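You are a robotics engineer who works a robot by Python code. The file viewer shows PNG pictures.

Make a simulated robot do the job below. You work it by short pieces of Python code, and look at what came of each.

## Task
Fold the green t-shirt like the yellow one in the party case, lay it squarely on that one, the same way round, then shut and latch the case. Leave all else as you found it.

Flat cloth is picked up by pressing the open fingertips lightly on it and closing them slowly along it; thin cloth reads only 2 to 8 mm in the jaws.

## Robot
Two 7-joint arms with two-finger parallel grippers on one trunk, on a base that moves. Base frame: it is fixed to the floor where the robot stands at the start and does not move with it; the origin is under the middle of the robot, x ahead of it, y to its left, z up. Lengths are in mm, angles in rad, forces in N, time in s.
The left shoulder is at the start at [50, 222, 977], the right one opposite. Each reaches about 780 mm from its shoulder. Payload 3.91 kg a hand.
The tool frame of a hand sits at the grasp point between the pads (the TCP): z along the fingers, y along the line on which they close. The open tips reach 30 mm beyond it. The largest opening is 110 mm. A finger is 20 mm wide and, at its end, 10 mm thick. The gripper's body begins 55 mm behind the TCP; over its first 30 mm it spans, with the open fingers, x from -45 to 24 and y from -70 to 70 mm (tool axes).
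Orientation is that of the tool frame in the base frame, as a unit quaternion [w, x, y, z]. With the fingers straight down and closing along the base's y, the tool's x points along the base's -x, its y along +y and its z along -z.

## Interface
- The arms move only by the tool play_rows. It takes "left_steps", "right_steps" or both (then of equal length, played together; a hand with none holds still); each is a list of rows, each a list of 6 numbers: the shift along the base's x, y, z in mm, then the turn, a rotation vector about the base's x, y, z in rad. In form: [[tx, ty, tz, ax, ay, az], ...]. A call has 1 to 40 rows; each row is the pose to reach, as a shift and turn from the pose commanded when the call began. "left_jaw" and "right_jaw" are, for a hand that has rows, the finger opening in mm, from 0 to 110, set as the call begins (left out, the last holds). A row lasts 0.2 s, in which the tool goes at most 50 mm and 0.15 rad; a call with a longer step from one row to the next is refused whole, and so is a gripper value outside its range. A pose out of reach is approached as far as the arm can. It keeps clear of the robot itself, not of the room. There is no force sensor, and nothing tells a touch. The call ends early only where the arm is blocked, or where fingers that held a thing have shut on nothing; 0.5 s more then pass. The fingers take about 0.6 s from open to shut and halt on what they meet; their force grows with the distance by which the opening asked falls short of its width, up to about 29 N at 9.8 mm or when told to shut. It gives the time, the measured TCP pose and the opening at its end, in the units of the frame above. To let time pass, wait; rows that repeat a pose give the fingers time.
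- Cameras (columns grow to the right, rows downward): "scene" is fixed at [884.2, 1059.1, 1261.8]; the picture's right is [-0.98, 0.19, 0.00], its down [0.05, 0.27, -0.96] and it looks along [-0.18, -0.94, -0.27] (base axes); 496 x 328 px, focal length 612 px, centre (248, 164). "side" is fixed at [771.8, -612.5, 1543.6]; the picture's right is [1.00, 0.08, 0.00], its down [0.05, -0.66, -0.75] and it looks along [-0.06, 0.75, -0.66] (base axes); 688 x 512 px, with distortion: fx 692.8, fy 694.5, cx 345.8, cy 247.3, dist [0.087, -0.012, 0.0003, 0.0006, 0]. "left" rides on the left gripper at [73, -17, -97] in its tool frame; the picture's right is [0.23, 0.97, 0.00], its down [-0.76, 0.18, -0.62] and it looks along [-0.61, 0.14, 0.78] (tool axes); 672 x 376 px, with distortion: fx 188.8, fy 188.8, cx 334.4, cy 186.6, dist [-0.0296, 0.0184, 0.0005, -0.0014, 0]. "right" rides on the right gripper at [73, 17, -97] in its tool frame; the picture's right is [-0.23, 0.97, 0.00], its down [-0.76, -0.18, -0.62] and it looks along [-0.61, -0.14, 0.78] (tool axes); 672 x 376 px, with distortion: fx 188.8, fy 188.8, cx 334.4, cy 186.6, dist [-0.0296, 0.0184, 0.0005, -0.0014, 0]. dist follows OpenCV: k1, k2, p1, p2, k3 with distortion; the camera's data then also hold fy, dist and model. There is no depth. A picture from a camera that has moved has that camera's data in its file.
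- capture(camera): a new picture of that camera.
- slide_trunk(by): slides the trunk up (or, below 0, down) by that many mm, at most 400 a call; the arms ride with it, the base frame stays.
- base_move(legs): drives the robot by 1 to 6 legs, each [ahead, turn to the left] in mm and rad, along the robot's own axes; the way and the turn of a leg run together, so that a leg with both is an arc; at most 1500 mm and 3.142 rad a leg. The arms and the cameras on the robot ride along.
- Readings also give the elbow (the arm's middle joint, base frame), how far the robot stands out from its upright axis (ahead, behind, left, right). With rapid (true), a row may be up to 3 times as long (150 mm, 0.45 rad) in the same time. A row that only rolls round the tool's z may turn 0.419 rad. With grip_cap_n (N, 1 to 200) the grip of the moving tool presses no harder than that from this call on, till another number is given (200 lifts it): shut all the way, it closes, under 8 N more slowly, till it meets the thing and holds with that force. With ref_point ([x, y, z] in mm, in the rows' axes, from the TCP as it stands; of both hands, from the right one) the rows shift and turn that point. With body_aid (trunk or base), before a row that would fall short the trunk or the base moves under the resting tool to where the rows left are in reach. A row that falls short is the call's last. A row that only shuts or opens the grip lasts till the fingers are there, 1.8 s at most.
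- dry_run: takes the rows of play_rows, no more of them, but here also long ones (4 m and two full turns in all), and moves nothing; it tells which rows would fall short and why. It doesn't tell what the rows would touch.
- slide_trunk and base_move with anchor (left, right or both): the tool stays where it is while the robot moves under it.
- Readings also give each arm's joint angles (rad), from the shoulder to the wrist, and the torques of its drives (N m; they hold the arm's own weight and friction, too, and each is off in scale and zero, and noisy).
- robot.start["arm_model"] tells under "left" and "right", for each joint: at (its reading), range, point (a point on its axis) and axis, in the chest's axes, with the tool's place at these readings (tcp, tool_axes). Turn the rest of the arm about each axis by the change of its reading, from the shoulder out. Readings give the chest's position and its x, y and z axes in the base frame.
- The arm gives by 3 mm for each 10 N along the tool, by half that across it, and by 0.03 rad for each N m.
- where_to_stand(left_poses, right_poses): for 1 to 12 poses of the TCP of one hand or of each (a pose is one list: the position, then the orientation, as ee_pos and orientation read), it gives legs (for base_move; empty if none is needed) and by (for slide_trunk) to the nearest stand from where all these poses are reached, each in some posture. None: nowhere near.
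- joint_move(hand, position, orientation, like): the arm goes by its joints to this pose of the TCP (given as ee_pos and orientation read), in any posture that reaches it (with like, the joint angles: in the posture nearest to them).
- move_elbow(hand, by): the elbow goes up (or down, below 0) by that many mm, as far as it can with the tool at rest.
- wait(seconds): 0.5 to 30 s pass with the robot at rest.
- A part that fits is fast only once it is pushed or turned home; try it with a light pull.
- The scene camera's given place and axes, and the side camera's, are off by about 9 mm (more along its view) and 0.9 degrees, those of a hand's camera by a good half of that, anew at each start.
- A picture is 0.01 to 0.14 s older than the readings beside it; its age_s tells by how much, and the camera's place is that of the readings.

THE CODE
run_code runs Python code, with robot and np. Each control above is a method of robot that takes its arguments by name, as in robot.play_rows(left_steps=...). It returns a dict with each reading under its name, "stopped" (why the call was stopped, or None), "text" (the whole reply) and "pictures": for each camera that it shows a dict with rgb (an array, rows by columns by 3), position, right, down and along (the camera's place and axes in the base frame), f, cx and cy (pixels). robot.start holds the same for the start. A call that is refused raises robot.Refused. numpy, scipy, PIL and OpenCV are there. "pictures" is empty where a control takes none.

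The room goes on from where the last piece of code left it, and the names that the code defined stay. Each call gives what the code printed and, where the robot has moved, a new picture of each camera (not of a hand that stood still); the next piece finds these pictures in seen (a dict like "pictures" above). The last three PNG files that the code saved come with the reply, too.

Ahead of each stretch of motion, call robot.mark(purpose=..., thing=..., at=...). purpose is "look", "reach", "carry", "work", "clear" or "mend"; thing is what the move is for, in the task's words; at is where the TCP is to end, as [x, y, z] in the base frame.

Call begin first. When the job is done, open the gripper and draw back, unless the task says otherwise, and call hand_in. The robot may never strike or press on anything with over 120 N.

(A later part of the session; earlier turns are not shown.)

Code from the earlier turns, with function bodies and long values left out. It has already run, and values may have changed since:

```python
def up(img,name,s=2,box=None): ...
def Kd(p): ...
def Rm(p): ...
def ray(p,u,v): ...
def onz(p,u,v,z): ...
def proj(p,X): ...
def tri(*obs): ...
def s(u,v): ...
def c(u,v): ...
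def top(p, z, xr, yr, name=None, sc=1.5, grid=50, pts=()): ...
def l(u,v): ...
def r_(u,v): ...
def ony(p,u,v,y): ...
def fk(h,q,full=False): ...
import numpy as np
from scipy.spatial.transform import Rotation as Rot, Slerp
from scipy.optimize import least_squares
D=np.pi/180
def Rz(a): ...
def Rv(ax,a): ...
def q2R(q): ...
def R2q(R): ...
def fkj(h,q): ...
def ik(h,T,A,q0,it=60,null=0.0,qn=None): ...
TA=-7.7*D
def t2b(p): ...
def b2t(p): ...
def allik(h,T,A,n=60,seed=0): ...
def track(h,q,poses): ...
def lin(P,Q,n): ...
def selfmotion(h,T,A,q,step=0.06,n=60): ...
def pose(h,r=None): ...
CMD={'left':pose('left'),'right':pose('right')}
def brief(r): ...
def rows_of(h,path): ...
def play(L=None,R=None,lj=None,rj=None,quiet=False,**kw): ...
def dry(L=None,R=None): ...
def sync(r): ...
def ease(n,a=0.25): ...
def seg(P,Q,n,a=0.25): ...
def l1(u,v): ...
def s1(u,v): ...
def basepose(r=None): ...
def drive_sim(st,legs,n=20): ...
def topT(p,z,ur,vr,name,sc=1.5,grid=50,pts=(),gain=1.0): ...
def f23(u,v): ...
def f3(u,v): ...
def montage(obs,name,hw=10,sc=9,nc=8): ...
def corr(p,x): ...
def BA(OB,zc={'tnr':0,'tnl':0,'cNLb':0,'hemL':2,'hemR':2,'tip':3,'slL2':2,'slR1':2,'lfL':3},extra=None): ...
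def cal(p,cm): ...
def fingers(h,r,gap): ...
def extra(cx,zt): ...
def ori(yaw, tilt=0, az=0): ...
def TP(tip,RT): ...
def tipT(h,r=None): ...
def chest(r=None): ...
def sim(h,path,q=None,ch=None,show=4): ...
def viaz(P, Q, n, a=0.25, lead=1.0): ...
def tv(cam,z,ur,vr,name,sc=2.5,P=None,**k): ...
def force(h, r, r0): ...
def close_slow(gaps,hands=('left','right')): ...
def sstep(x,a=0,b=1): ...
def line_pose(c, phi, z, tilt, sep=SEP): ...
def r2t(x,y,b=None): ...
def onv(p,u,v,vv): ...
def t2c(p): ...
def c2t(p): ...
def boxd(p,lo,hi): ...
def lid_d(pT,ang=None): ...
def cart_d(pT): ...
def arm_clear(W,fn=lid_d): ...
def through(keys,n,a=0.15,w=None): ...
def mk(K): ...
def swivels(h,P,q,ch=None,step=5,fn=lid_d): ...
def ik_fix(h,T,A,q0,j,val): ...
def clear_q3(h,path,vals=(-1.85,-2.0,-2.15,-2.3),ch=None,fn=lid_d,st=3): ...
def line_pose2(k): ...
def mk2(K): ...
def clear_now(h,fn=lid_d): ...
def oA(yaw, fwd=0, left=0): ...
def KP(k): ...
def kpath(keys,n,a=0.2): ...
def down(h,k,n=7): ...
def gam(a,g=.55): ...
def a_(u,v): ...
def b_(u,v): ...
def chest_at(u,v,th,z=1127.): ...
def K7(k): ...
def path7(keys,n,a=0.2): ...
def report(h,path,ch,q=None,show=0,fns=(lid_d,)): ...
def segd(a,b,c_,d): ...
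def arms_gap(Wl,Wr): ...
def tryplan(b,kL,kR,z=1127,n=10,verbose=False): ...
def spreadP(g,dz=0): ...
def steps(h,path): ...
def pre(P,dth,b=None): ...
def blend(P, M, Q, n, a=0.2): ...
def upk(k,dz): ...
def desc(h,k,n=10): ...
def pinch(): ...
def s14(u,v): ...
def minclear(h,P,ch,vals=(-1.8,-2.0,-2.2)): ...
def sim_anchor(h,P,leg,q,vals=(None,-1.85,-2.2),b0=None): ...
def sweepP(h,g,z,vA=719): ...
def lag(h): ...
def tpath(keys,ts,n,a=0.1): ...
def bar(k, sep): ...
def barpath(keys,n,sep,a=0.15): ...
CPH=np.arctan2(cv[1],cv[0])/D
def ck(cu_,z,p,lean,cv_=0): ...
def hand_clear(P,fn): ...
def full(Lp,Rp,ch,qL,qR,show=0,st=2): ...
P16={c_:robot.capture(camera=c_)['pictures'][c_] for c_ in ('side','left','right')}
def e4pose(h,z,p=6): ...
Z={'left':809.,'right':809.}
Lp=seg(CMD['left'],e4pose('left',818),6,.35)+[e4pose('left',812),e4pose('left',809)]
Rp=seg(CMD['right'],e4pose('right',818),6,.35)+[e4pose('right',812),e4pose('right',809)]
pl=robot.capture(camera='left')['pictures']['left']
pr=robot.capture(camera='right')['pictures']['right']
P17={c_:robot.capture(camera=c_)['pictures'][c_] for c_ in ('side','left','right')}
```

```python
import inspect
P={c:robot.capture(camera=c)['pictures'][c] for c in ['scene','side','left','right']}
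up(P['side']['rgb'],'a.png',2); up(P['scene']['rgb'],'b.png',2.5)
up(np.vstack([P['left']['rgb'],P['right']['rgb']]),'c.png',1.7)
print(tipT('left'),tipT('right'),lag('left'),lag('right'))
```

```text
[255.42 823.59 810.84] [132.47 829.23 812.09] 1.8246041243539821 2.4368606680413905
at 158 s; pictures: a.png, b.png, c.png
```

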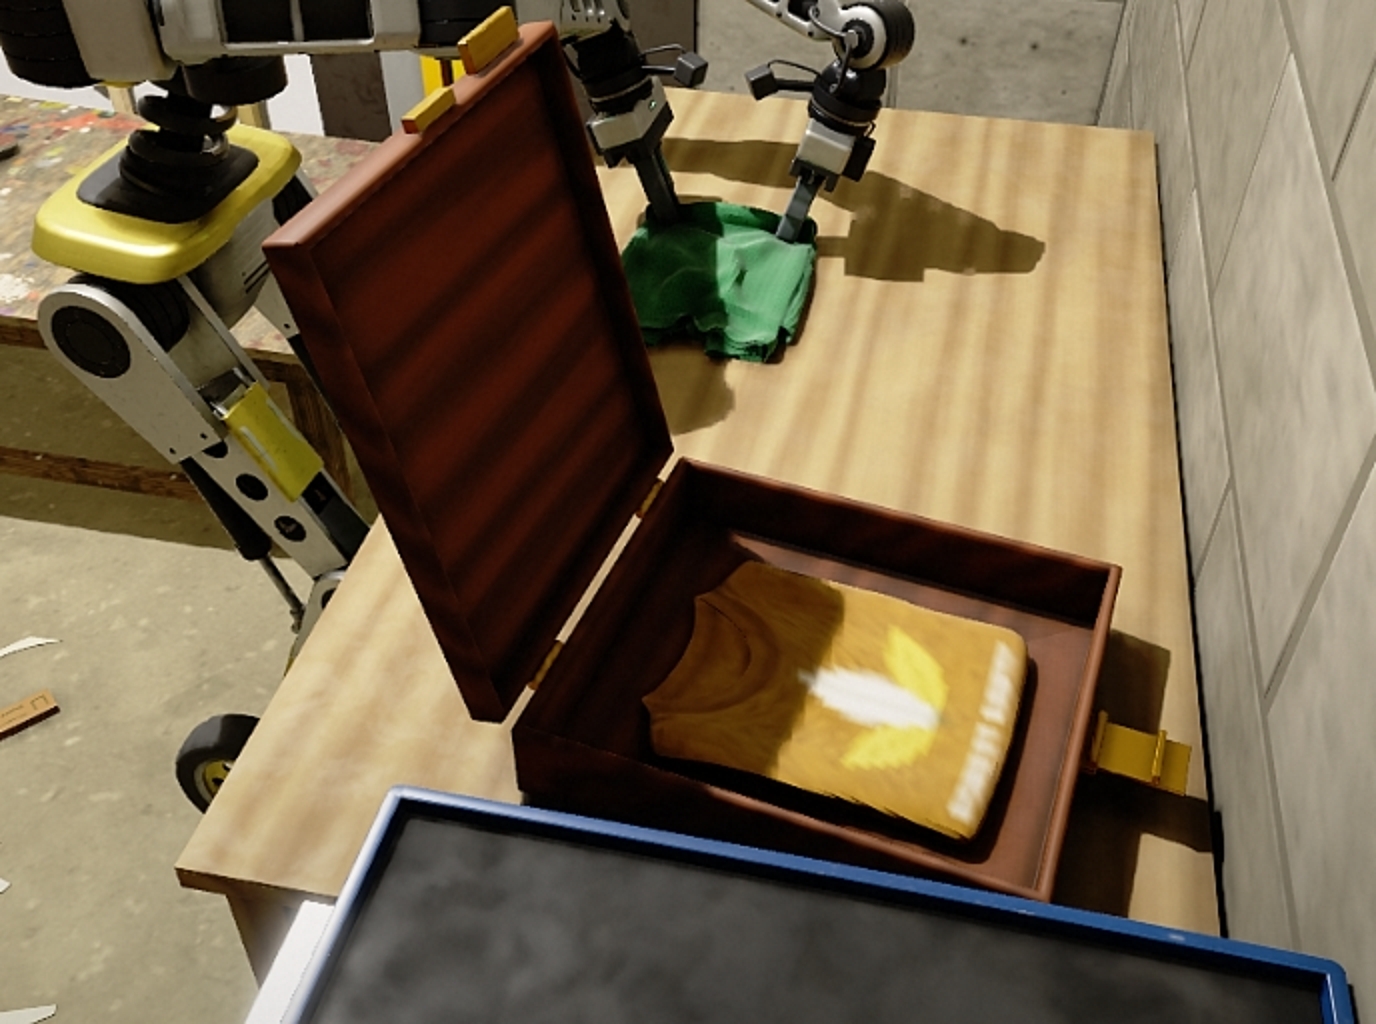

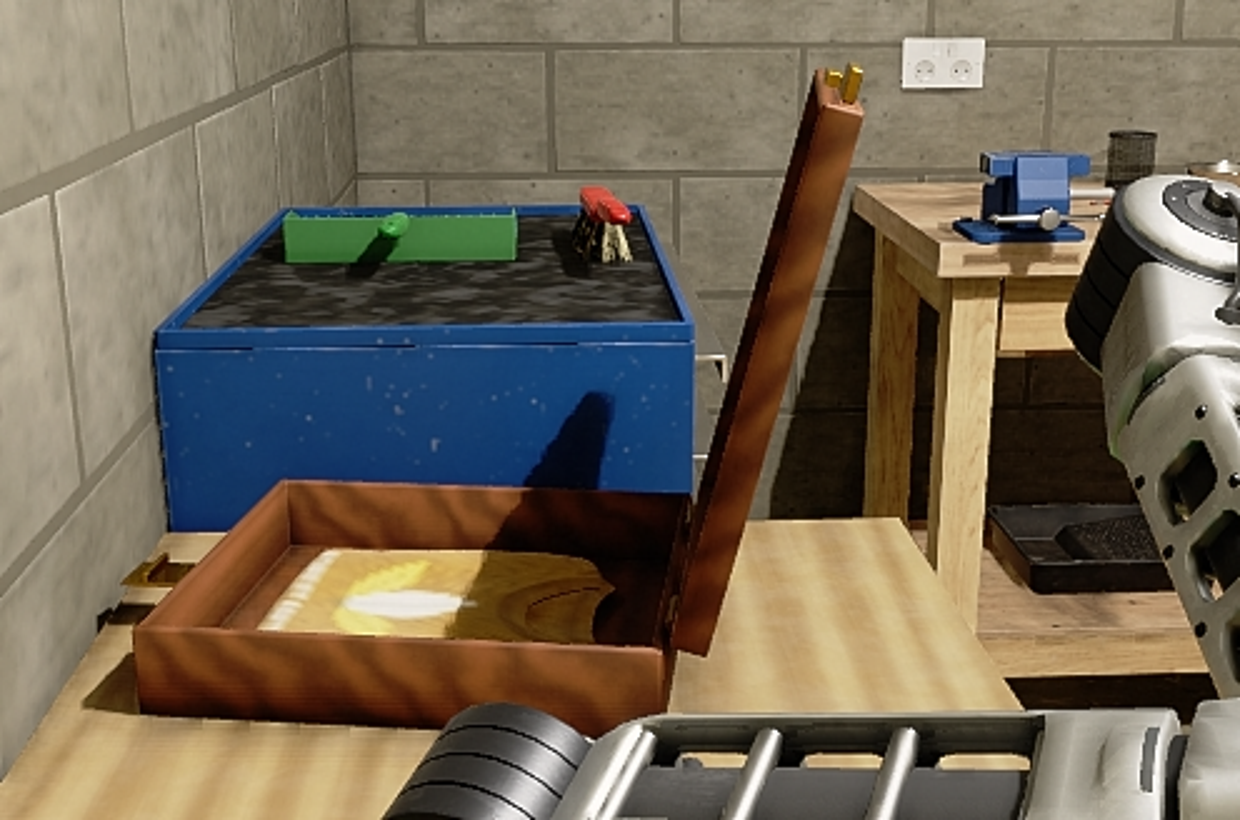

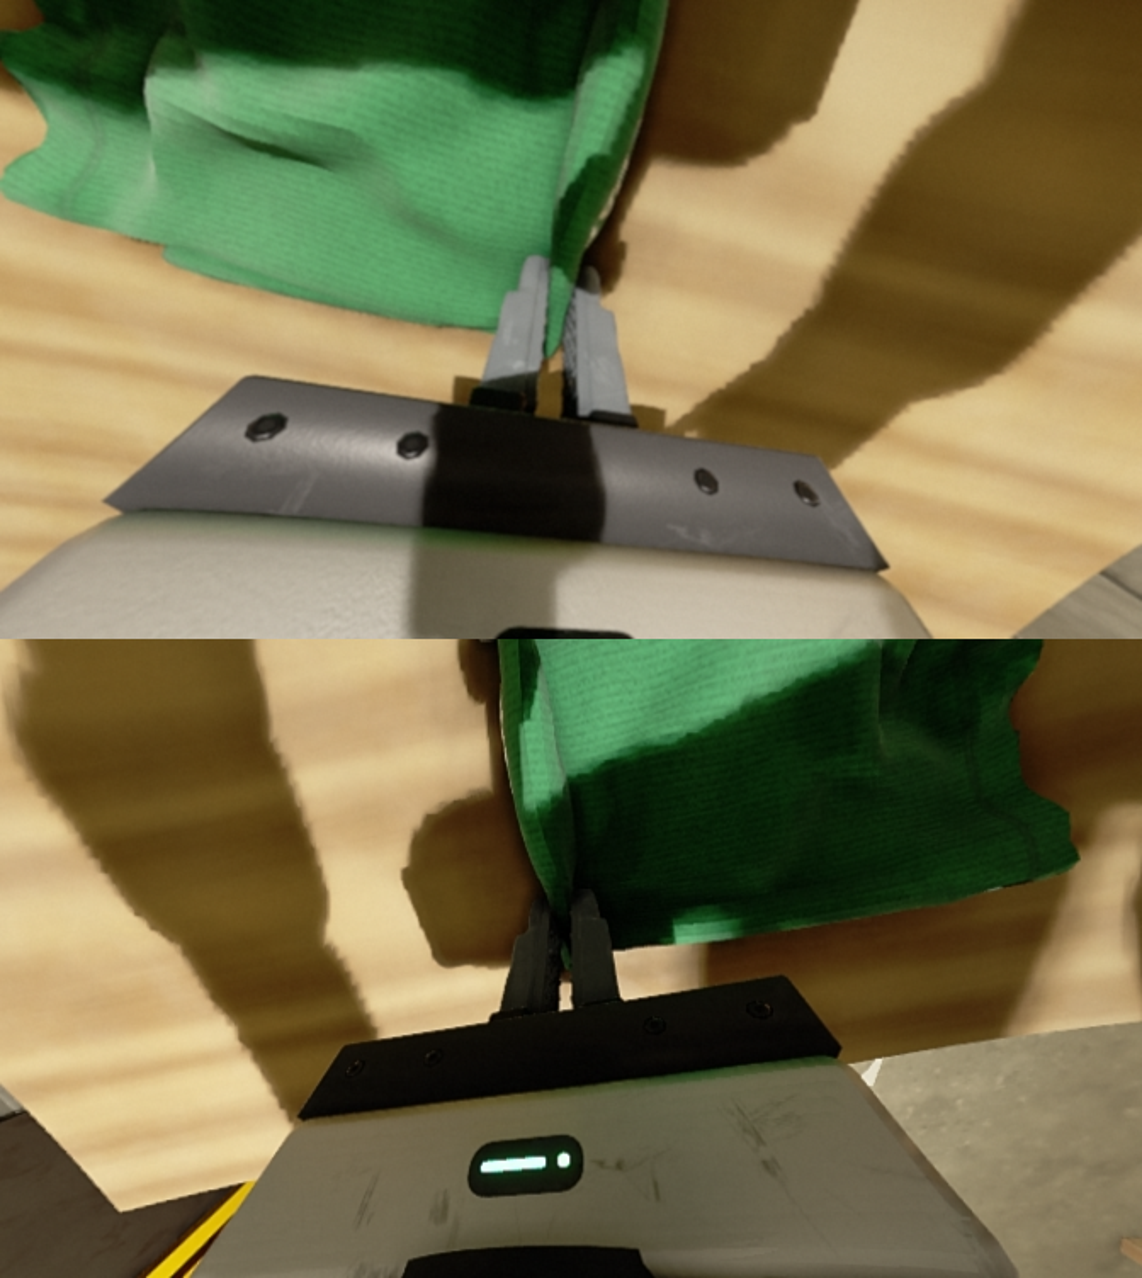

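```python
u0,v0,th0=basepose();print(u0,v0,th0/D)
tl=b2t(CMD['left'][0]+30*CMD['left'][1][:,2]);tr=b2t(CMD['right'][0]+30*CMD['right'][1][:,2]);print(tl,tr,np.linalg.norm(tl-tr))
c=(tl+tr)/2
k0=[c[0],c[1],c[2],np.degrees(np.arctan2(*(tl-tr)[[1,0]])),6,18,22];print(k0)
Lb,Rb=bar(k0,124)
for h,Pp in (('left',Lb),('right',Rb)): print(h,Pp[0]-CMD[h][0],Rot.from_matrix(Pp[1]@CMD[h][1].T).as_rotvec()/D)
keys=[k0,[194,820,930,3,8,18,22],[185,790,1080,30,12,20,22],[150,720,1240,70,25,22,22],[*r2t(420,0),1355,th0/D+90,40,22,22]]
Lp,Rp=barpath(keys,32,124)
print(steps('left',Lp),steps('right',Rp))
qL_,qR_=full(Lp,Rp,chest(),None,None,show=6)
dry(Lp,Rp);
```

```text
-294.46272175154377 719.53395715468 -4.561296815799617
[256. 824. 809.] [132.  829.  809.6] 124.10221593509108
[np.float64(194.0), np.float64(826.5), np.float64(809.3), np.float64(-2.3090627890257376), 6, 18, 22]
left [ 0.01 -0.38  0.3 ] [ 0.    0.   -2.31]
right [ 0.24  0.42 -0.3 ] [ 0.    0.   -2.31]
(np.float64(23.4), np.float64(0.086)) (np.float64(23.6), np.float64(0.087))
l 0 e 0.1 0.0 q [ 1.44  0.2  -1.73  0.59 -1.26  1.6  -2.75] elb [  65.  953. 1080.] wr [ 325.  843. 1020.]
l 6 e 0.0 0.0 q [ 1.62  0.3  -1.67  0.76 -1.19  1.73 -2.58] elb [  64.  983. 1134.] wr [ 323.  854. 1127.]
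l 12 e 0.0 0.0 q [ 1.81  0.42 -1.59  0.89 -1.05  1.81 -2.14] elb [  48. 1019. 1189.] wr [ 298.  887. 1250.]
l 18 e 0.0 0.0 q [ 2.01  0.6  -1.52  1.21 -0.96  1.66 -1.49] elb [  12. 1069. 1234.] wr [ 218.  905. 1352.]
l 24 e 0.0 0.0 q [ 2.29  0.65 -1.49  1.47 -1.03  1.5  -0.87] elb [ -32. 1085. 1288.] wr [  95.  877. 1443.]
l 30 e 0.1 0.0 q [ 2.52  0.55 -1.48  1.46 -1.14  1.5  -0.61] elb [ -68. 1062. 1339.] wr [   7.  841. 1510.]
l 31 e 0.0 0.0 q [ 2.53  0.55 -1.48  1.45 -1.15  1.5  -0.61] elb [ -69. 1061. 1340.] wr [   5.  841. 1511.]
r 0 e 0.1 0.0 q [ 1.6  -0.34 -1.98  1.3  -1.82  1.3   1.68] elb [  19.  588. 1123.] wr [  51.  854. 1015.]
r 6 e 0.0 0.0 q [ 1.81 -0.25 -1.8   1.43 -1.68  1.44  1.54] elb [  19.  563. 1186.] wr [  49.  843. 1121.]
r 12 e 0.0 0.0 q [ 2.01 -0.   -1.6   1.61 -1.55  1.53  1.1 ] elb [   7.  492. 1250.] wr [  40.  779. 1247.]
r 18 e 0.0 0.0 q [ 2.12  0.27 -1.41  1.68 -1.44  1.6   0.46] elb [ -21.  413. 1278.] wr [  33.  687. 1351.]
r 24 e 0.0 0.0 q [ 2.2   0.45 -1.24  1.59 -1.37  1.67 -0.17] elb [ -53.  364. 1291.] wr [  14.  600. 1443.]
r 30 e 0.1 0.0 q [ 2.3   0.49 -1.14  1.46 -1.38  1.7  -0.53] elb [ -77.  354. 1310.] wr [ -17.  554. 1510.]
r 31 e 0.0 0.0 q [ 2.31  0.49 -1.14  1.46 -1.38  1.7  -0.54] elb [ -77.  354. 1311.] wr [ -18.  553. 1511.]
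 L lid [402, 404, 407, 412, 418, 426, 433, 438, 441, 441, 440, 438, 440, 445, 450, 453]
 R lid [153, 148, 136, 125, 115, 104, 91, 87, 87, 93, 101, 110, 121, 133, 143, 149]
 R cart 482 hands lid 213 gap 17
  q [ 1.44  0.2  -1.73  0.59 -1.26  1.49 -2.75] [ 2.53  0.66 -1.48  1.49 -0.96  1.81 -0.61]
  q [ 1.6  -0.34 -1.98  1.3  -1.82  1.3  -0.54] [ 2.31  0.49 -1.14  1.68 -1.36  1.7   1.68]
dry: every row is in reach
at 158 s; pictures: scene, side
```

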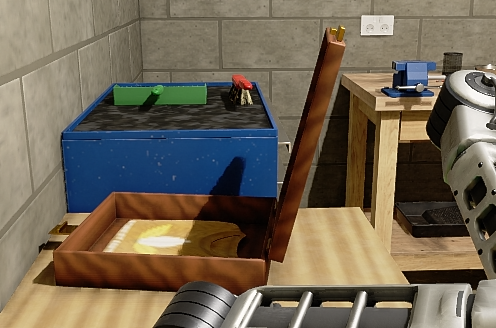

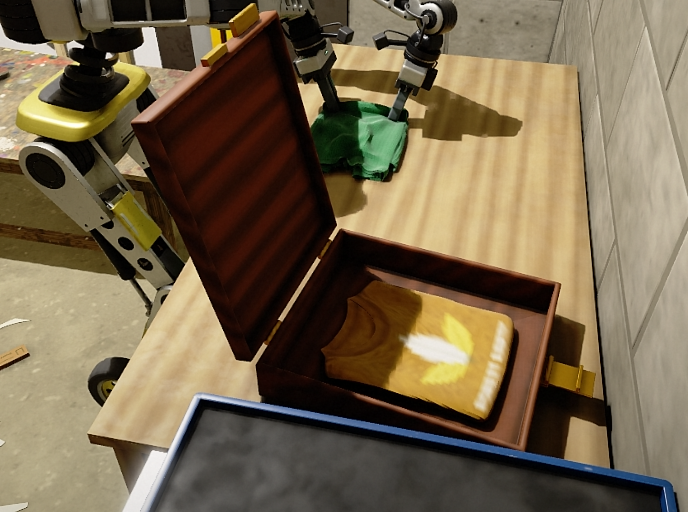

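```python
keys=[k0,[194,818,930,2,8,18,22],[188,795,1085,20,11,19,22]]
Lp,Rp=barpath(keys,14,124,a=0.25)
def fixstart(h,path,P0,n):
    dR=Rot.from_matrix(CMD[h][1]@P0[1].T).as_rotvec();out=[]
    tip0=CMD[h][0]+30*CMD[h][1][:,2]-(P0[0]+30*P0[1][:,2])
    for i,(T,A) in enumerate(path):
        s=max(0,1-(i+1)/n);A2=Rot.from_rotvec(dR*s).as_matrix()@A
        out.append((T+30*A[:,2]+tip0*s-30*A2[:,2],A2))
    return out
Lp=fixstart('left',Lp,Lb,8);Rp=fixstart('right',Rp,Rb,8)
print(steps('left',Lp),steps('right',Rp))
robot.mark(purpose='carry',thing='green t-shirt',at=[float(x) for x in Rp[-1][0]])
r=play(Lp,Rp)
K1=keys[-1]
P={c:robot.capture(camera=c)['pictures'][c] for c in ['scene','side','left','right']}
up(P['side']['rgb'],'a.png',4,(240,0,500,220))
up(np.vstack([P['left']['rgb'],P['right']['rgb']]),'c.png',1.7)
```

```text
(np.float64(27.2), np.float64(0.062)) (np.float64(27.2), np.float64(0.063))
t 161.7 stopped None base [218.6, 624.6, -0.214] chest [217.0, 623.0, 1123.0] out [640.0, 290.0, 360.0, 290.0]
  left tcp(T) [ 253.4  824.4 1113. ] gap 8.6 elbow(T) [  49.  998. 1209.] q [ 1.88  0.35 -1.58  0.77 -1.04  1.9  -2.19] tq [11.97 -0.89  3.13 -1.17  0.32  0.    0.01]
  right tcp(T) [ 117.7  775.6 1112.2] gap 7.3 elbow(T) [   0.  499. 1264.] q [ 2.06 -0.02 -1.54  1.53 -1.5   1.62  1.09] tq [12.26  2.73  4.76 -2.91 -0.43 -0.01  0.04]
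at 163 s; pictures: scene, right, left, side, a.png, c.png
```

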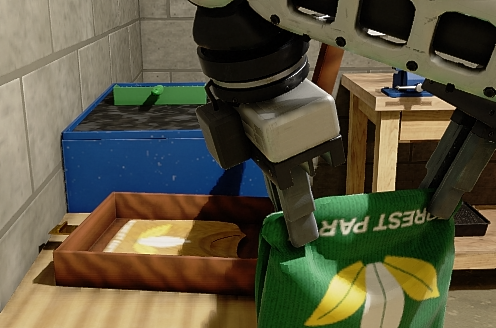

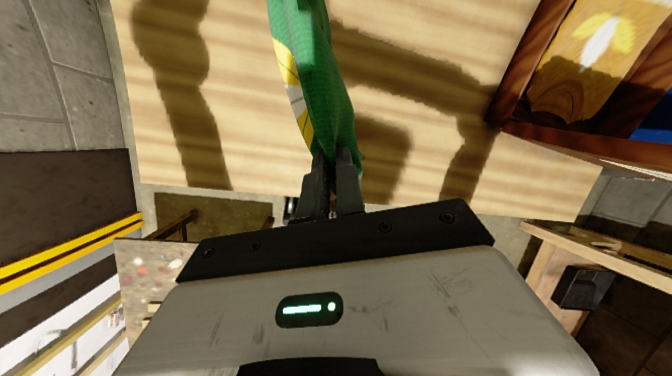

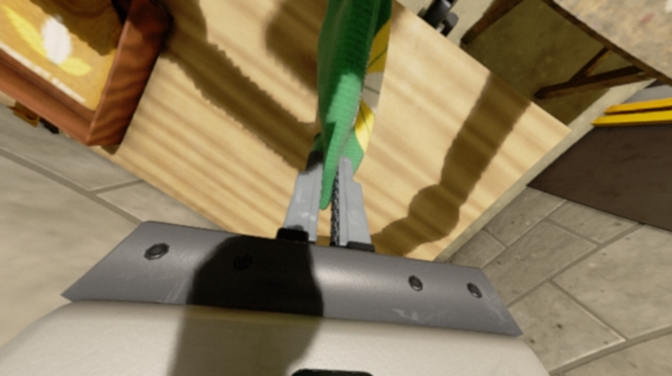

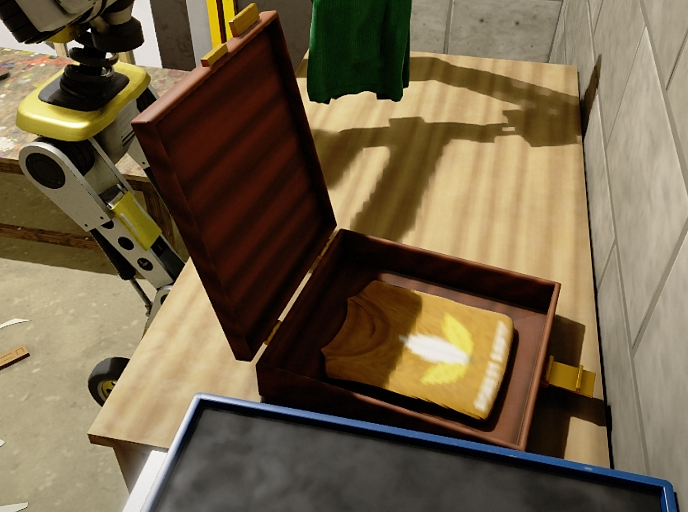

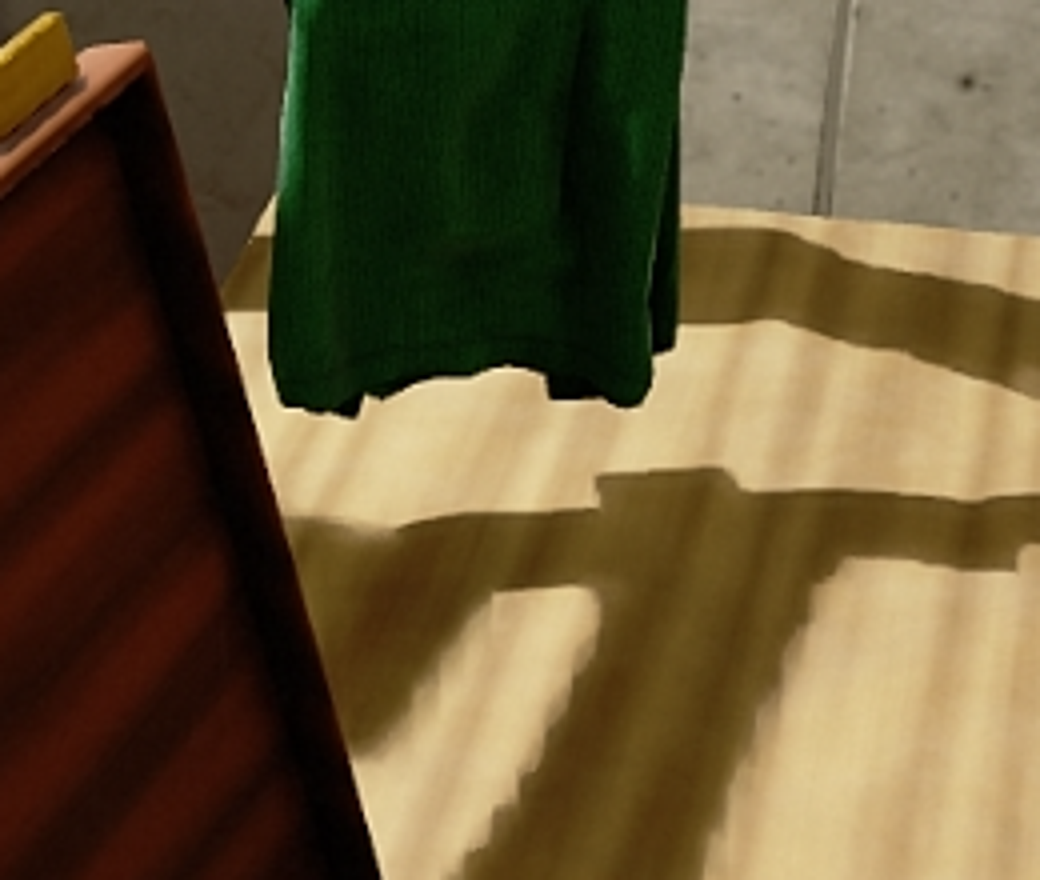

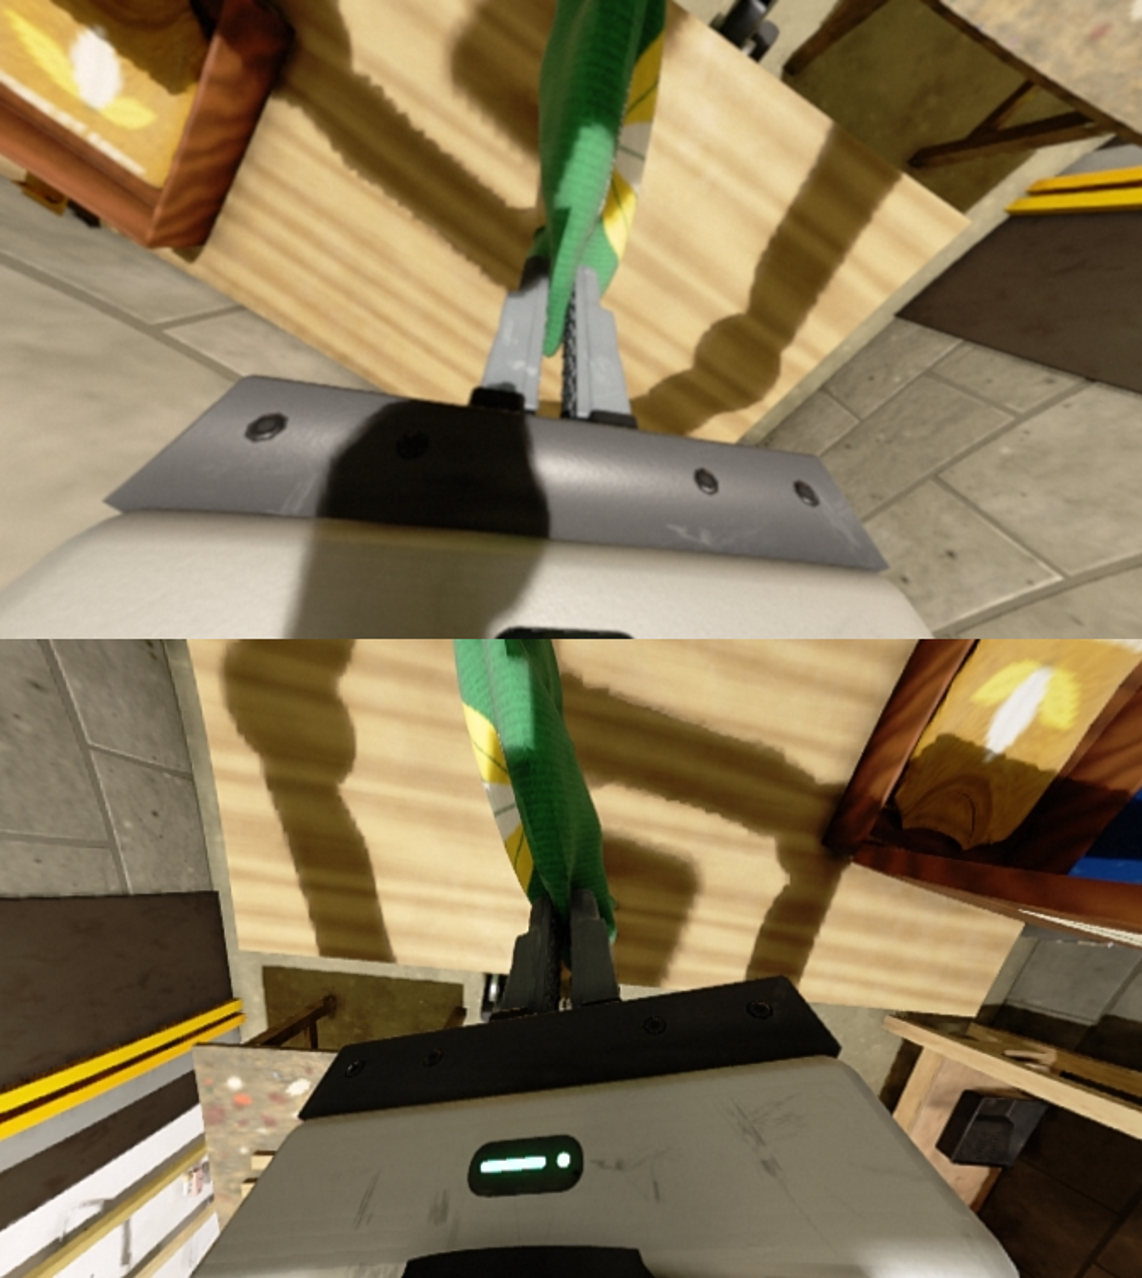

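```python
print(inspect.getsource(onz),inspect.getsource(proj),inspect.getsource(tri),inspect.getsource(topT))
import types
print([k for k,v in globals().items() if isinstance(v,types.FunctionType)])
PH=P
up(P['scene']['rgb'],'b.png',4,(230,120,496,328))
```

```text
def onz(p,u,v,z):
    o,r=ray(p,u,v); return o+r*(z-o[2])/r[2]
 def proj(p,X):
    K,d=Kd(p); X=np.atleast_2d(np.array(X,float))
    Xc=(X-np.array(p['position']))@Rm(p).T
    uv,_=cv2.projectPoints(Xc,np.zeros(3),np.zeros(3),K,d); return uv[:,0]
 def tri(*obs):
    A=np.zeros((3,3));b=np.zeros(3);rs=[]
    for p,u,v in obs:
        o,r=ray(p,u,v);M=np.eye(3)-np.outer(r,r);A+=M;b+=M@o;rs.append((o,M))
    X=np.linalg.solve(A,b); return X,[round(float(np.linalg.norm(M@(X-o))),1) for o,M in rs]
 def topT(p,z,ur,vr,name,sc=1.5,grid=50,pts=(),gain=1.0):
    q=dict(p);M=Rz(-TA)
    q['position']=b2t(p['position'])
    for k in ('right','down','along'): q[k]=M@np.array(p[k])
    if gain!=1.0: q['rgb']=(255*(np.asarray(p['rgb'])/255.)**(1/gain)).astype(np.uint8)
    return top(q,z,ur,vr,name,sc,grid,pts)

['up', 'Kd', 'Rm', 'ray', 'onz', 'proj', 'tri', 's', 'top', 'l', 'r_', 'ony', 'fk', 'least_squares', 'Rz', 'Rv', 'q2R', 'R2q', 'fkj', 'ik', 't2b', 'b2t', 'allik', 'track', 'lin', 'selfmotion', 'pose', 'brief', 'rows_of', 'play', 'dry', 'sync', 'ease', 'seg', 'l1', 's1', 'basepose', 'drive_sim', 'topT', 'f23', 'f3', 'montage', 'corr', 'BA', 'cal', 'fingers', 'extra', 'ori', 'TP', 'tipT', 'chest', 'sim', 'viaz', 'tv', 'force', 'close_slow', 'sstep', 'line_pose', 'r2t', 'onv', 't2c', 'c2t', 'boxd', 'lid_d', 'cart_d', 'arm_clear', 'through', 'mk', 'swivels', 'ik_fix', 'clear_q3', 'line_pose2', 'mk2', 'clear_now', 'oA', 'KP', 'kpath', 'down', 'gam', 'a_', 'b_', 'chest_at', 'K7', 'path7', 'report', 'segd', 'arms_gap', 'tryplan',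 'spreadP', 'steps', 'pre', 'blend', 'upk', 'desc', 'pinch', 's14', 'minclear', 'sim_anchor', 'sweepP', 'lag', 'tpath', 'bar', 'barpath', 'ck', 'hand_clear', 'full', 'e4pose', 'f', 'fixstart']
at 163 s; pictures: b.png
```

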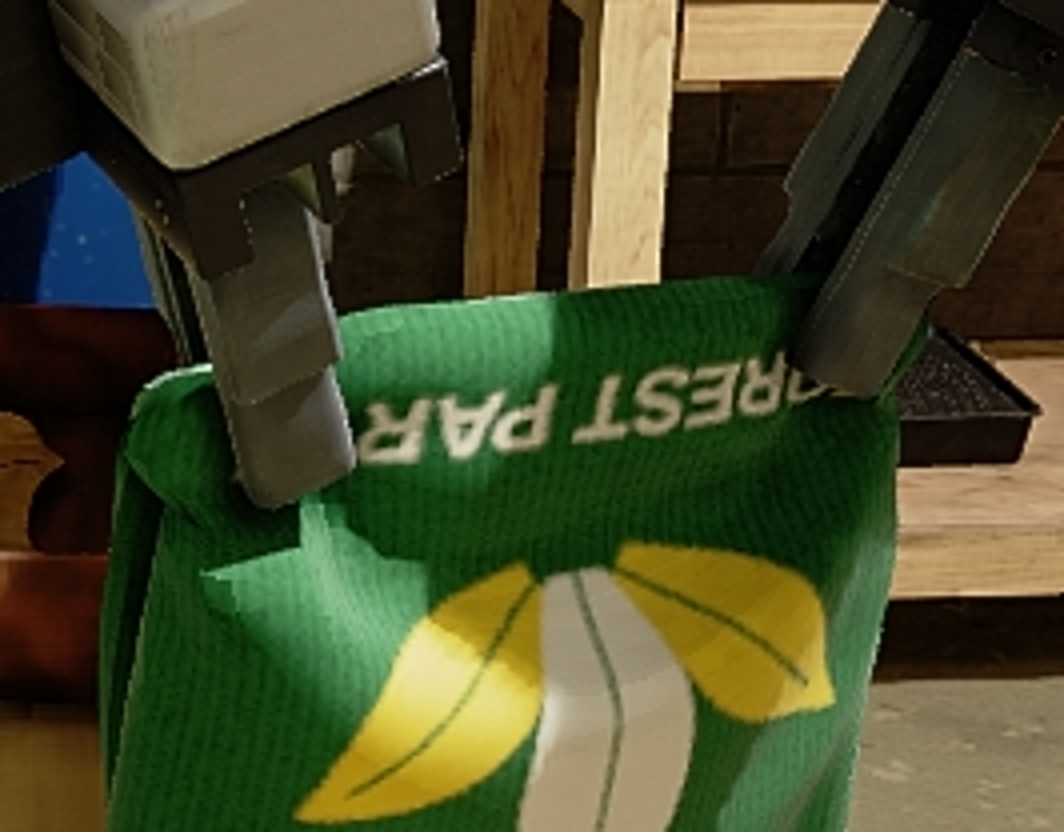

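```python
tl,tr=tipT('left'),tipT('right');c=(tl+tr)/2;b=(tl-tr);b[2]=0;b/=np.linalg.norm(b);n=np.array([-b[1],b[0],0])
def onplane(p,px,py,c,n):
    o,r=ray(p,px,py);o=b2t(o);r=Rz(-TA)@r
    return o+r*((c-o)@n)/(r@n)
ps=cal(PH['side'],'side');pc=cal(PH['scene'],'scene')
for nm,(x,y) in dict(bl=(280,405),neck1=(355,418),hemmid=(500,368),neck2=(552,398),br=(645,405),br2=(678,348),l=(292,20),r=(686,20)).items():
    for off in (0,-15):
        X=onplane(ps,240+(x+.5)/4-.5,(y+.5)/4-.5,c+n*off,n);print(nm,off,round((X-c)@b),round(X[2]-c[2]),end=' | ')
    print()
for nm,(x,y) in dict(tl=(135,400),l=(100,700),top=(550,293),tr=(935,335),r=(860,700),stem=(578,572),leafm=(605,820),tipL=(300,490),tipR=(840,385)).items():
    X=onplane(pc,230+(x+.5)/4-.5,120+(y+.5)/4-.5,c+n*8,n);print(nm,round((X-c)@b),round(X[2]-c[2]))
print(c,b)
```

```text
bl 0 -98 -225 | bl -15 -99 -217 | 
neck1 0 -60 -235 | neck1 -15 -62 -227 | 
hemmid 0 13 -213 | hemmid -15 10 -205 | 
neck2 0 40 -232 | neck2 -15 37 -223 | 
br 0 88 -239 | br -15 84 -231 | 
br2 0 103 -209 | br2 -15 99 -201 | 
l 0 -86 -34 | l -15 -87 -28 | 
r 0 96 -45 | r -15 92 -38 | 
tl 96 13
l 103 -46
top 7 22
tr -90 -1
r -80 -84
stem -3 -40
leafm -14 -99
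tipL 61 -11
tipR -66 -8
[ 188.1   795.18 1084.99] [0.94 0.34 0.  ]
at 163 s; pictures: none, as the robot has not moved
```

```python
u0,v0,th0=basepose()
keys=[K1,[155,735,1235,62,24,22,22],[*r2t(420,0),1355,th0/D+90,40,22,22]]
Lp,Rp=barpath(keys,16,124,a=0.25)
print(steps('left',Lp),steps('right',Rp))
qL_,qR_=full(Lp,Rp,chest(),None,None,show=0)
robot.mark(purpose='carry',thing='green t-shirt',at=[float(x) for x in Rp[-1][0]+[0,0,115]])
r=play(Lp,Rp)
by=min(115,r['trunk travel left (down, up)'][1]-1)
r=robot.slide_trunk(by=by);sync(r);print(r['stopped'],tipT('left'),tipT('right'))
```

```text
(np.float64(27.6), np.float64(0.113)) (np.float64(26.1), np.float64(0.115))
 L lid [429, 434, 443, 449, 452, 453, 454, 454]
 R lid [102, 97, 96, 105, 116, 128, 138, 144]
 R cart 494 hands lid 228 gap 98
  q [ 1.88  0.35 -1.57  0.78 -1.14  1.49 -2.17] [ 2.54  0.65 -1.48  1.47 -0.94  1.89 -0.61]
  q [ 2.07 -0.   -1.53  1.46 -1.5   1.62 -0.53] [ 2.29  0.48 -1.11  1.64 -1.4   1.72  1.07]
t 166.5 stopped None base [218.6, 624.6, -0.214] chest [216.8, 622.9, 1123.0] out [440.0, 290.0, 420.0, 420.0]
  left tcp(T) [ 111.8  760.4 1376.5] gap 8.2 elbow(T) [ -75. 1063. 1345.] q [ 2.56  0.55 -1.53  1.46 -1.11  1.47 -0.63] tq [ 6.15 -0.6   2.81 -3.75 -0.39 -0.44  0.01]
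  right tcp(T) [ 100.8  615.  1376.3] gap 7.3 elbow(T) [ -71.  356. 1307.] q [ 2.28  0.48 -1.09  1.46 -1.41  1.72 -0.53] tq [ 9.68 -0.92  3.08 -3.26 -0.44 -0.63 -0.07]
t 168.8 stopped None base [218.6, 624.6, -0.214] chest [217.1, 622.8, 1238.0] out [440.0, 290.0, 420.0, 420.0]
  left tcp(T) [ 112.7  761.  1490. ] gap 8.2 elbow(T) [ -76. 1063. 1460.] q [ 2.57  0.55 -1.55  1.46 -1.1   1.46 -0.63] tq [ 6.67 -1.    3.04 -4.29 -0.33 -0.36  0.02]
  right tcp(T) [ 101.2  614.3 1490.2] gap 7.3 elbow(T) [ -74.  353. 1423.] q [ 2.29  0.49 -1.12  1.47 -1.39  1.71 -0.53] tq [10.8  -0.53  3.24 -3.52 -0.47 -0.44 -0.02]
None [ 129.44  748.23 1468.64] [ 119.92  624.14 1468.91]
at 169 s; pictures: scene, right, left, side
```

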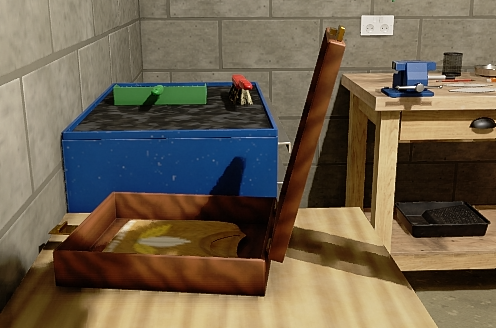

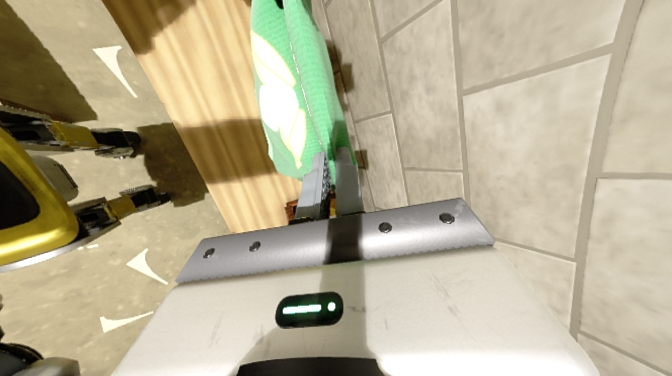

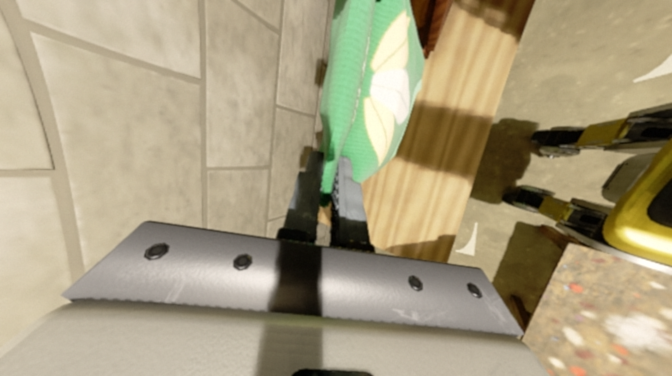

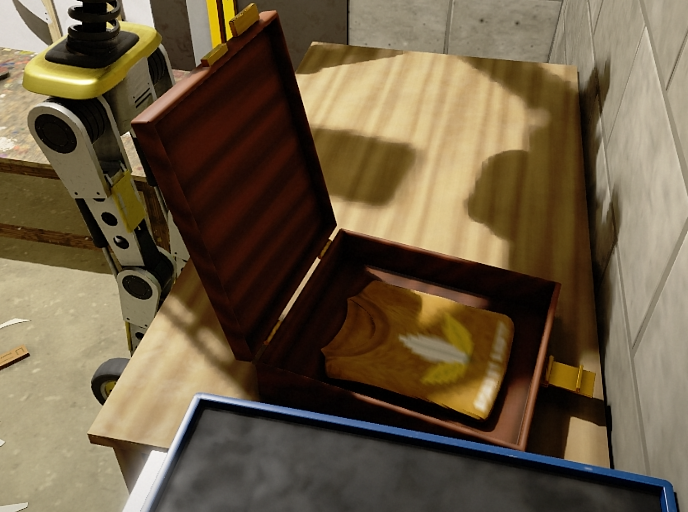

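```python
st=basepose();tgt=c2t([-375,0,0])[:2];tht=(CPH-90)*D;print(tgt,tht/D)
def legs_(x): return [[0,-1.5],[x[0],0],[90,tht-(st[2]-1.5)],[x[1],0]]
res=least_squares(lambda x:np.array(drive_sim(st,legs_(x))[-1][:2])-tgt,[330,90]);legs=[[float(a),float(b)] for a,b in legs_(res.x)];print(legs)
for p in drive_sim(st,legs,4): print(np.round([p[0],p[1],p[2]/D]),end=' ')
hb=t2b([*r2t(420,0,(tgt[0],tgt[1],tht)),1490])
robot.mark(purpose='carry',thing='green t-shirt',at=[float(x) for x in hb])
r=robot.base_move(legs=legs);sync(r);print(r['stopped']);print(r['text'][:400])
u,v,th=basepose();print(u,v,th/D,t2c([u,v,0]),t2c(tipT('left')),t2c(tipT('right')))
```

```text
[-156.14  305.66] -9.20009921050223
[[0.0, -1.5], [336.55057566736565, 0.0], [90.0, 1.4190376248630416], [89.16005329448667, 0.0]]
[-294.  720.  -26.] [-294.  720.  -48.] [-294.  720.  -69.] [-294.  720.  -91.] [-295.  635.  -91.] [-296.  551.  -91.] [-297.  467.  -91.] [-297.  383.  -91.] [-294.  361.  -70.] [-282.  341.  -50.] [-265.  327.  -30.] [-244.  320.   -9.] [-222.  316.   -9.] [-200.  312.   -9.] [-178.  309.   -9.] [-156.  305.   -9.] t 179.8 stopped None base [292.8, 188.8, -0.339] chest [293.2, 190.0, 1238.0] out [440.0, 290.0, 420.0, 420.0]
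  left tcp(T) [ 248.1  286.  1491.6] gap 8.2 elbow(T) [ 102.  610. 1461.] q [ 2.57  0.55 -1.54  1.46 -1.1   1.46 -0.63] tq [ 6.29 -1.16  2.76 -4.13 -0.36 -0.44  0.08]
  right tcp(T) [ 216.8  143.  1491.2] gap 6.9 elbow(T) [   8.  -92. 1423.] q [ 2.29  0.49 -1.11  1.46 -1.39  1.71 -0.53] tq [10.23  0.39  2.97 -2.94 -0.45 -0.59  0.03]
None
t: 179.8
left_ee_pos: [698.2, 122.2, 1491.6]
left_orientation: [0.045, -0.475, 0.793, -0.378]
left_finger_gap: 8.2
left_joint angles: [2.569, 0.548, -1.545, 1.456, -1.105, 1.464, -0.627]
left_joint torques: [6.29, -1.16, 2.76, -4.13, -0.36, -0.44, 0.08]
left_elbow: [597.0, 463.0, 1461.0]
right_ee_pos: [648.0, -15.3, 1491.2]
right_orientation: [0.172, 0.717, 0.583, 0.341]
right_finger_gap: 6.9
righ
-162.55398734595306 297.7043519969631 -11.723269254934909 [-380.06   -8.88    0.  ] [  44.41   33.01 1470.3 ] [  37.61  -90.56 1469.95]
at 180 s; pictures: scene, right, left, side
```

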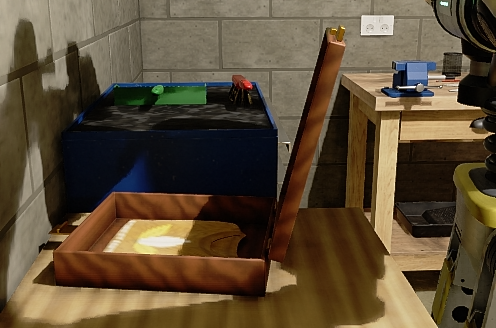

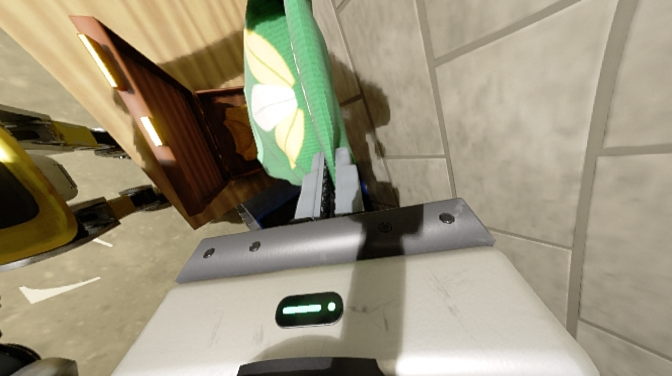

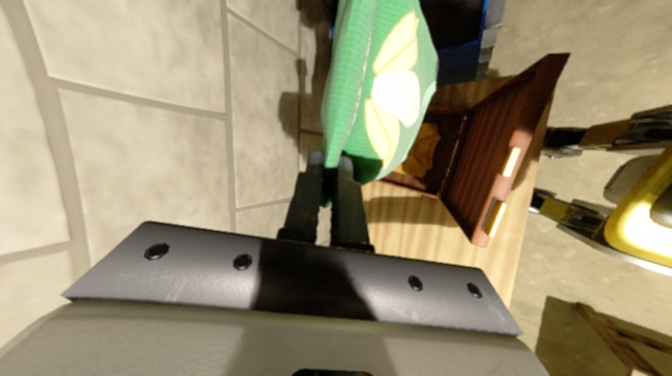

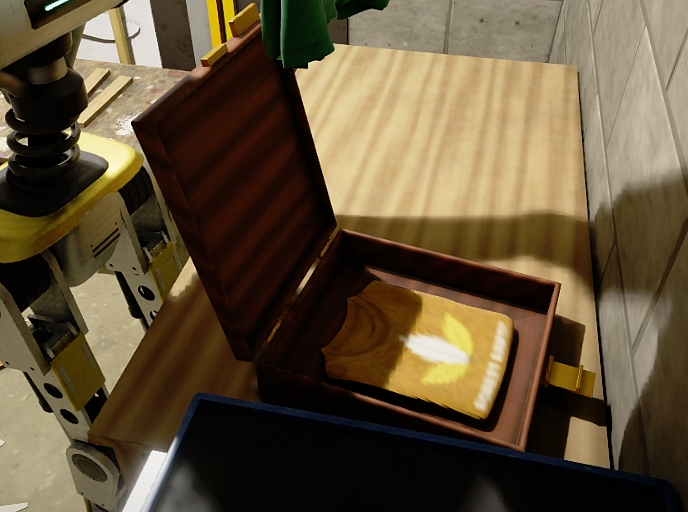

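```python
P={c:robot.capture(camera=c)['pictures'][c] for c in ['scene','side','left','right']}
up(gam(P['side']['rgb'],1.6) if True else 0,'a.png',6,(230,0,430,110))
up(np.hstack([P['left']['rgb'][:260,280:620],P['right']['rgb'][:260,60:400]]),'c.png',2.3)
tv('side',818,(150,640),(0,450),'b.png',2.2,P=P,gain=1.3)
```

```text
at 186 s; pictures: a.png, c.png, b.png
```

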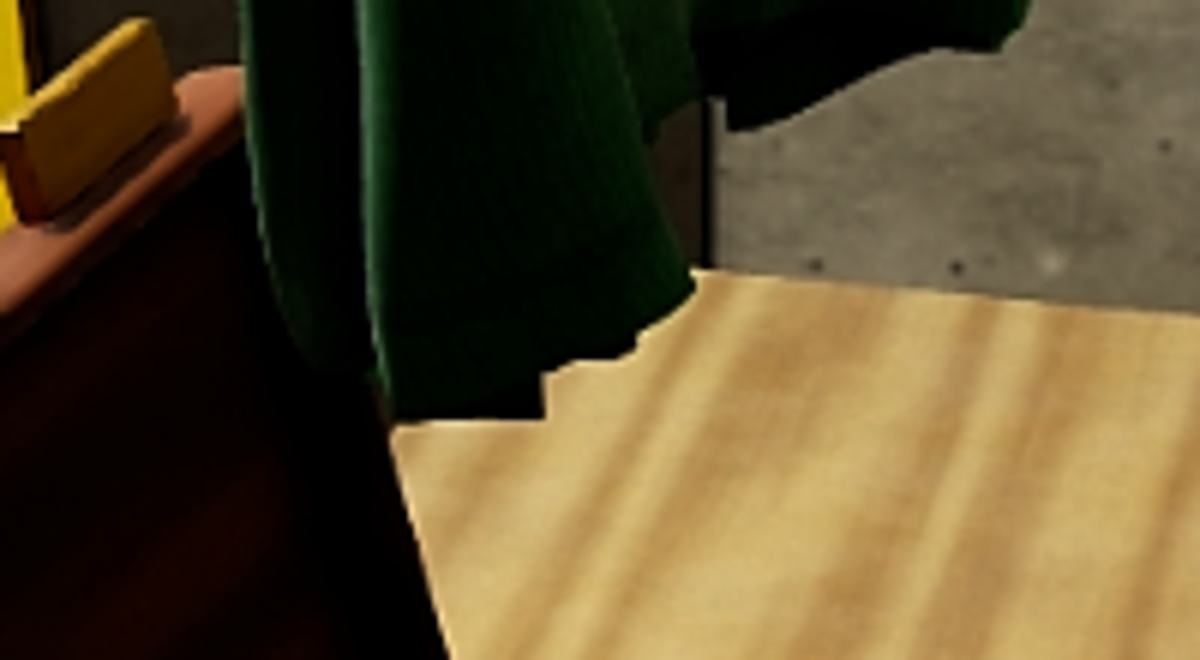

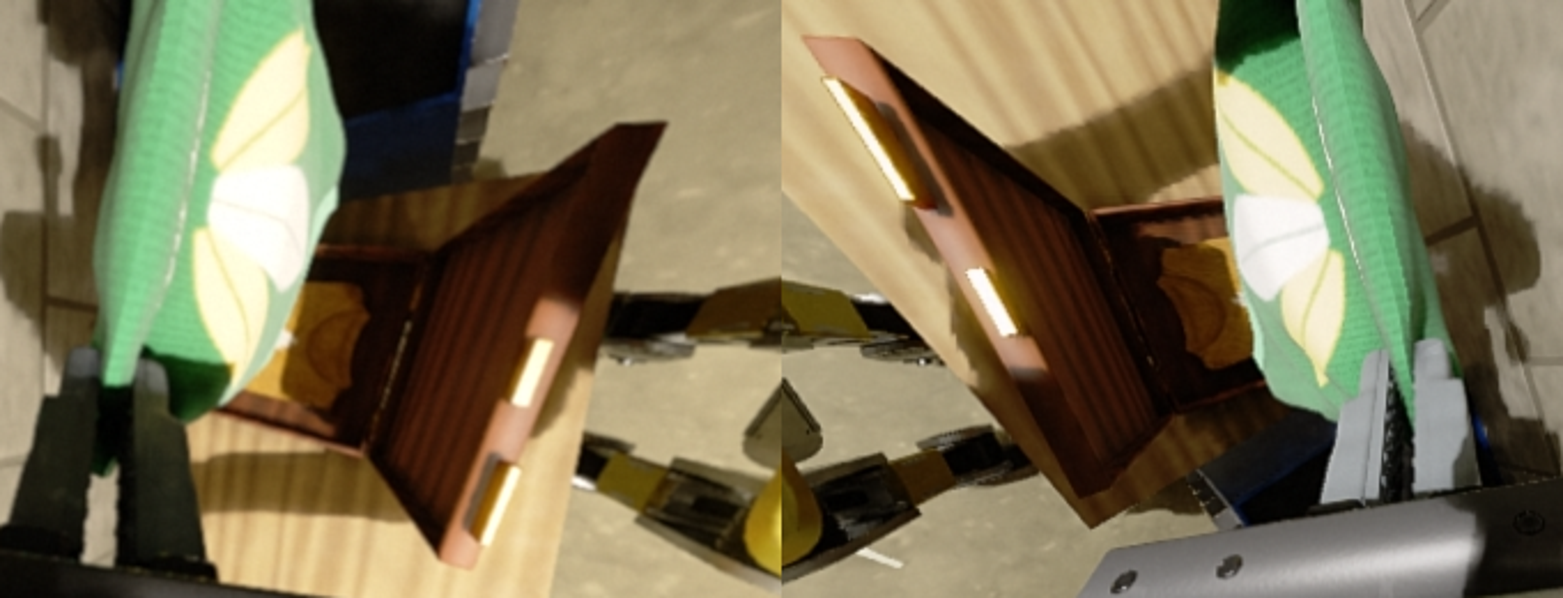

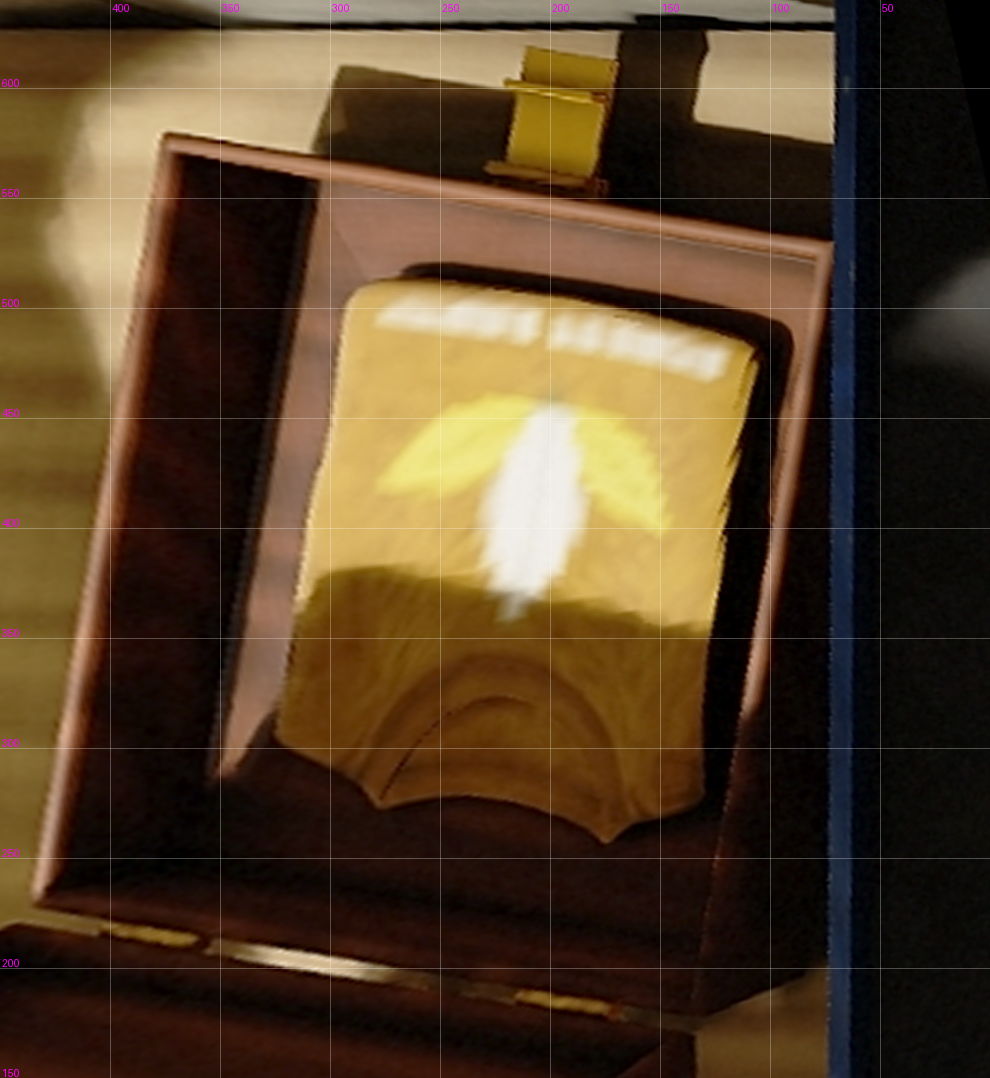

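```python
P2={c:robot.capture(camera=c)['pictures'][c] for c in ['side']}
up(np.vstack([gam(x['side']['rgb'],2.0)[:90] for x in (seen,P,P2)]),'a.png',5,(230,0,430,270))
ps=cal(P['side'],'side')
for nm,(x,y) in dict(collarR=(320,365),hemR=(400,425),neckR=(545,418),hemmid=(695,285),mid2=(650,140),l1=(730,130),hemL=(1000,48)).items():
    print(nm,[t2c(b2t(onz(ps,230+(x+.5)/6-.5,(y+.5)/6-.5,z))).round(0) for z in (1230,1245,1260)])
print(t2c(tipT('left')),t2c(tipT('right')))
```

```text
collarR [array([  20.,  -53., 1230.]), array([  33.,  -81., 1245.]), array([  47., -109., 1260.])]
hemR [array([  41.,  -68., 1230.]), array([  54.,  -95., 1245.]), array([  66., -122., 1260.])]
neckR [array([  62.,  -57., 1230.]), array([  74.,  -85., 1245.]), array([  86., -112., 1260.])]
hemmid [array([  67.,   -2., 1230.]), array([  79.,  -33., 1245.]), array([  90.,  -63., 1260.])]
mid2 [array([  38.,   50., 1230.]), array([  51.,   17., 1245.]), array([  64.,  -15., 1260.])]
l1 [array([  50.,   59., 1230.]), array([  63.,   26., 1245.]), array([  75.,   -7., 1260.])]
hemL [array([  85.,  112., 1230.]), array([  96.,   77., 1245.]), array([ 107.,   41., 1260.])]
[  44.41   33.01 1470.3 ] [  37.61  -90.56 1469.95]
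at 189 s; pictures: a.png
```

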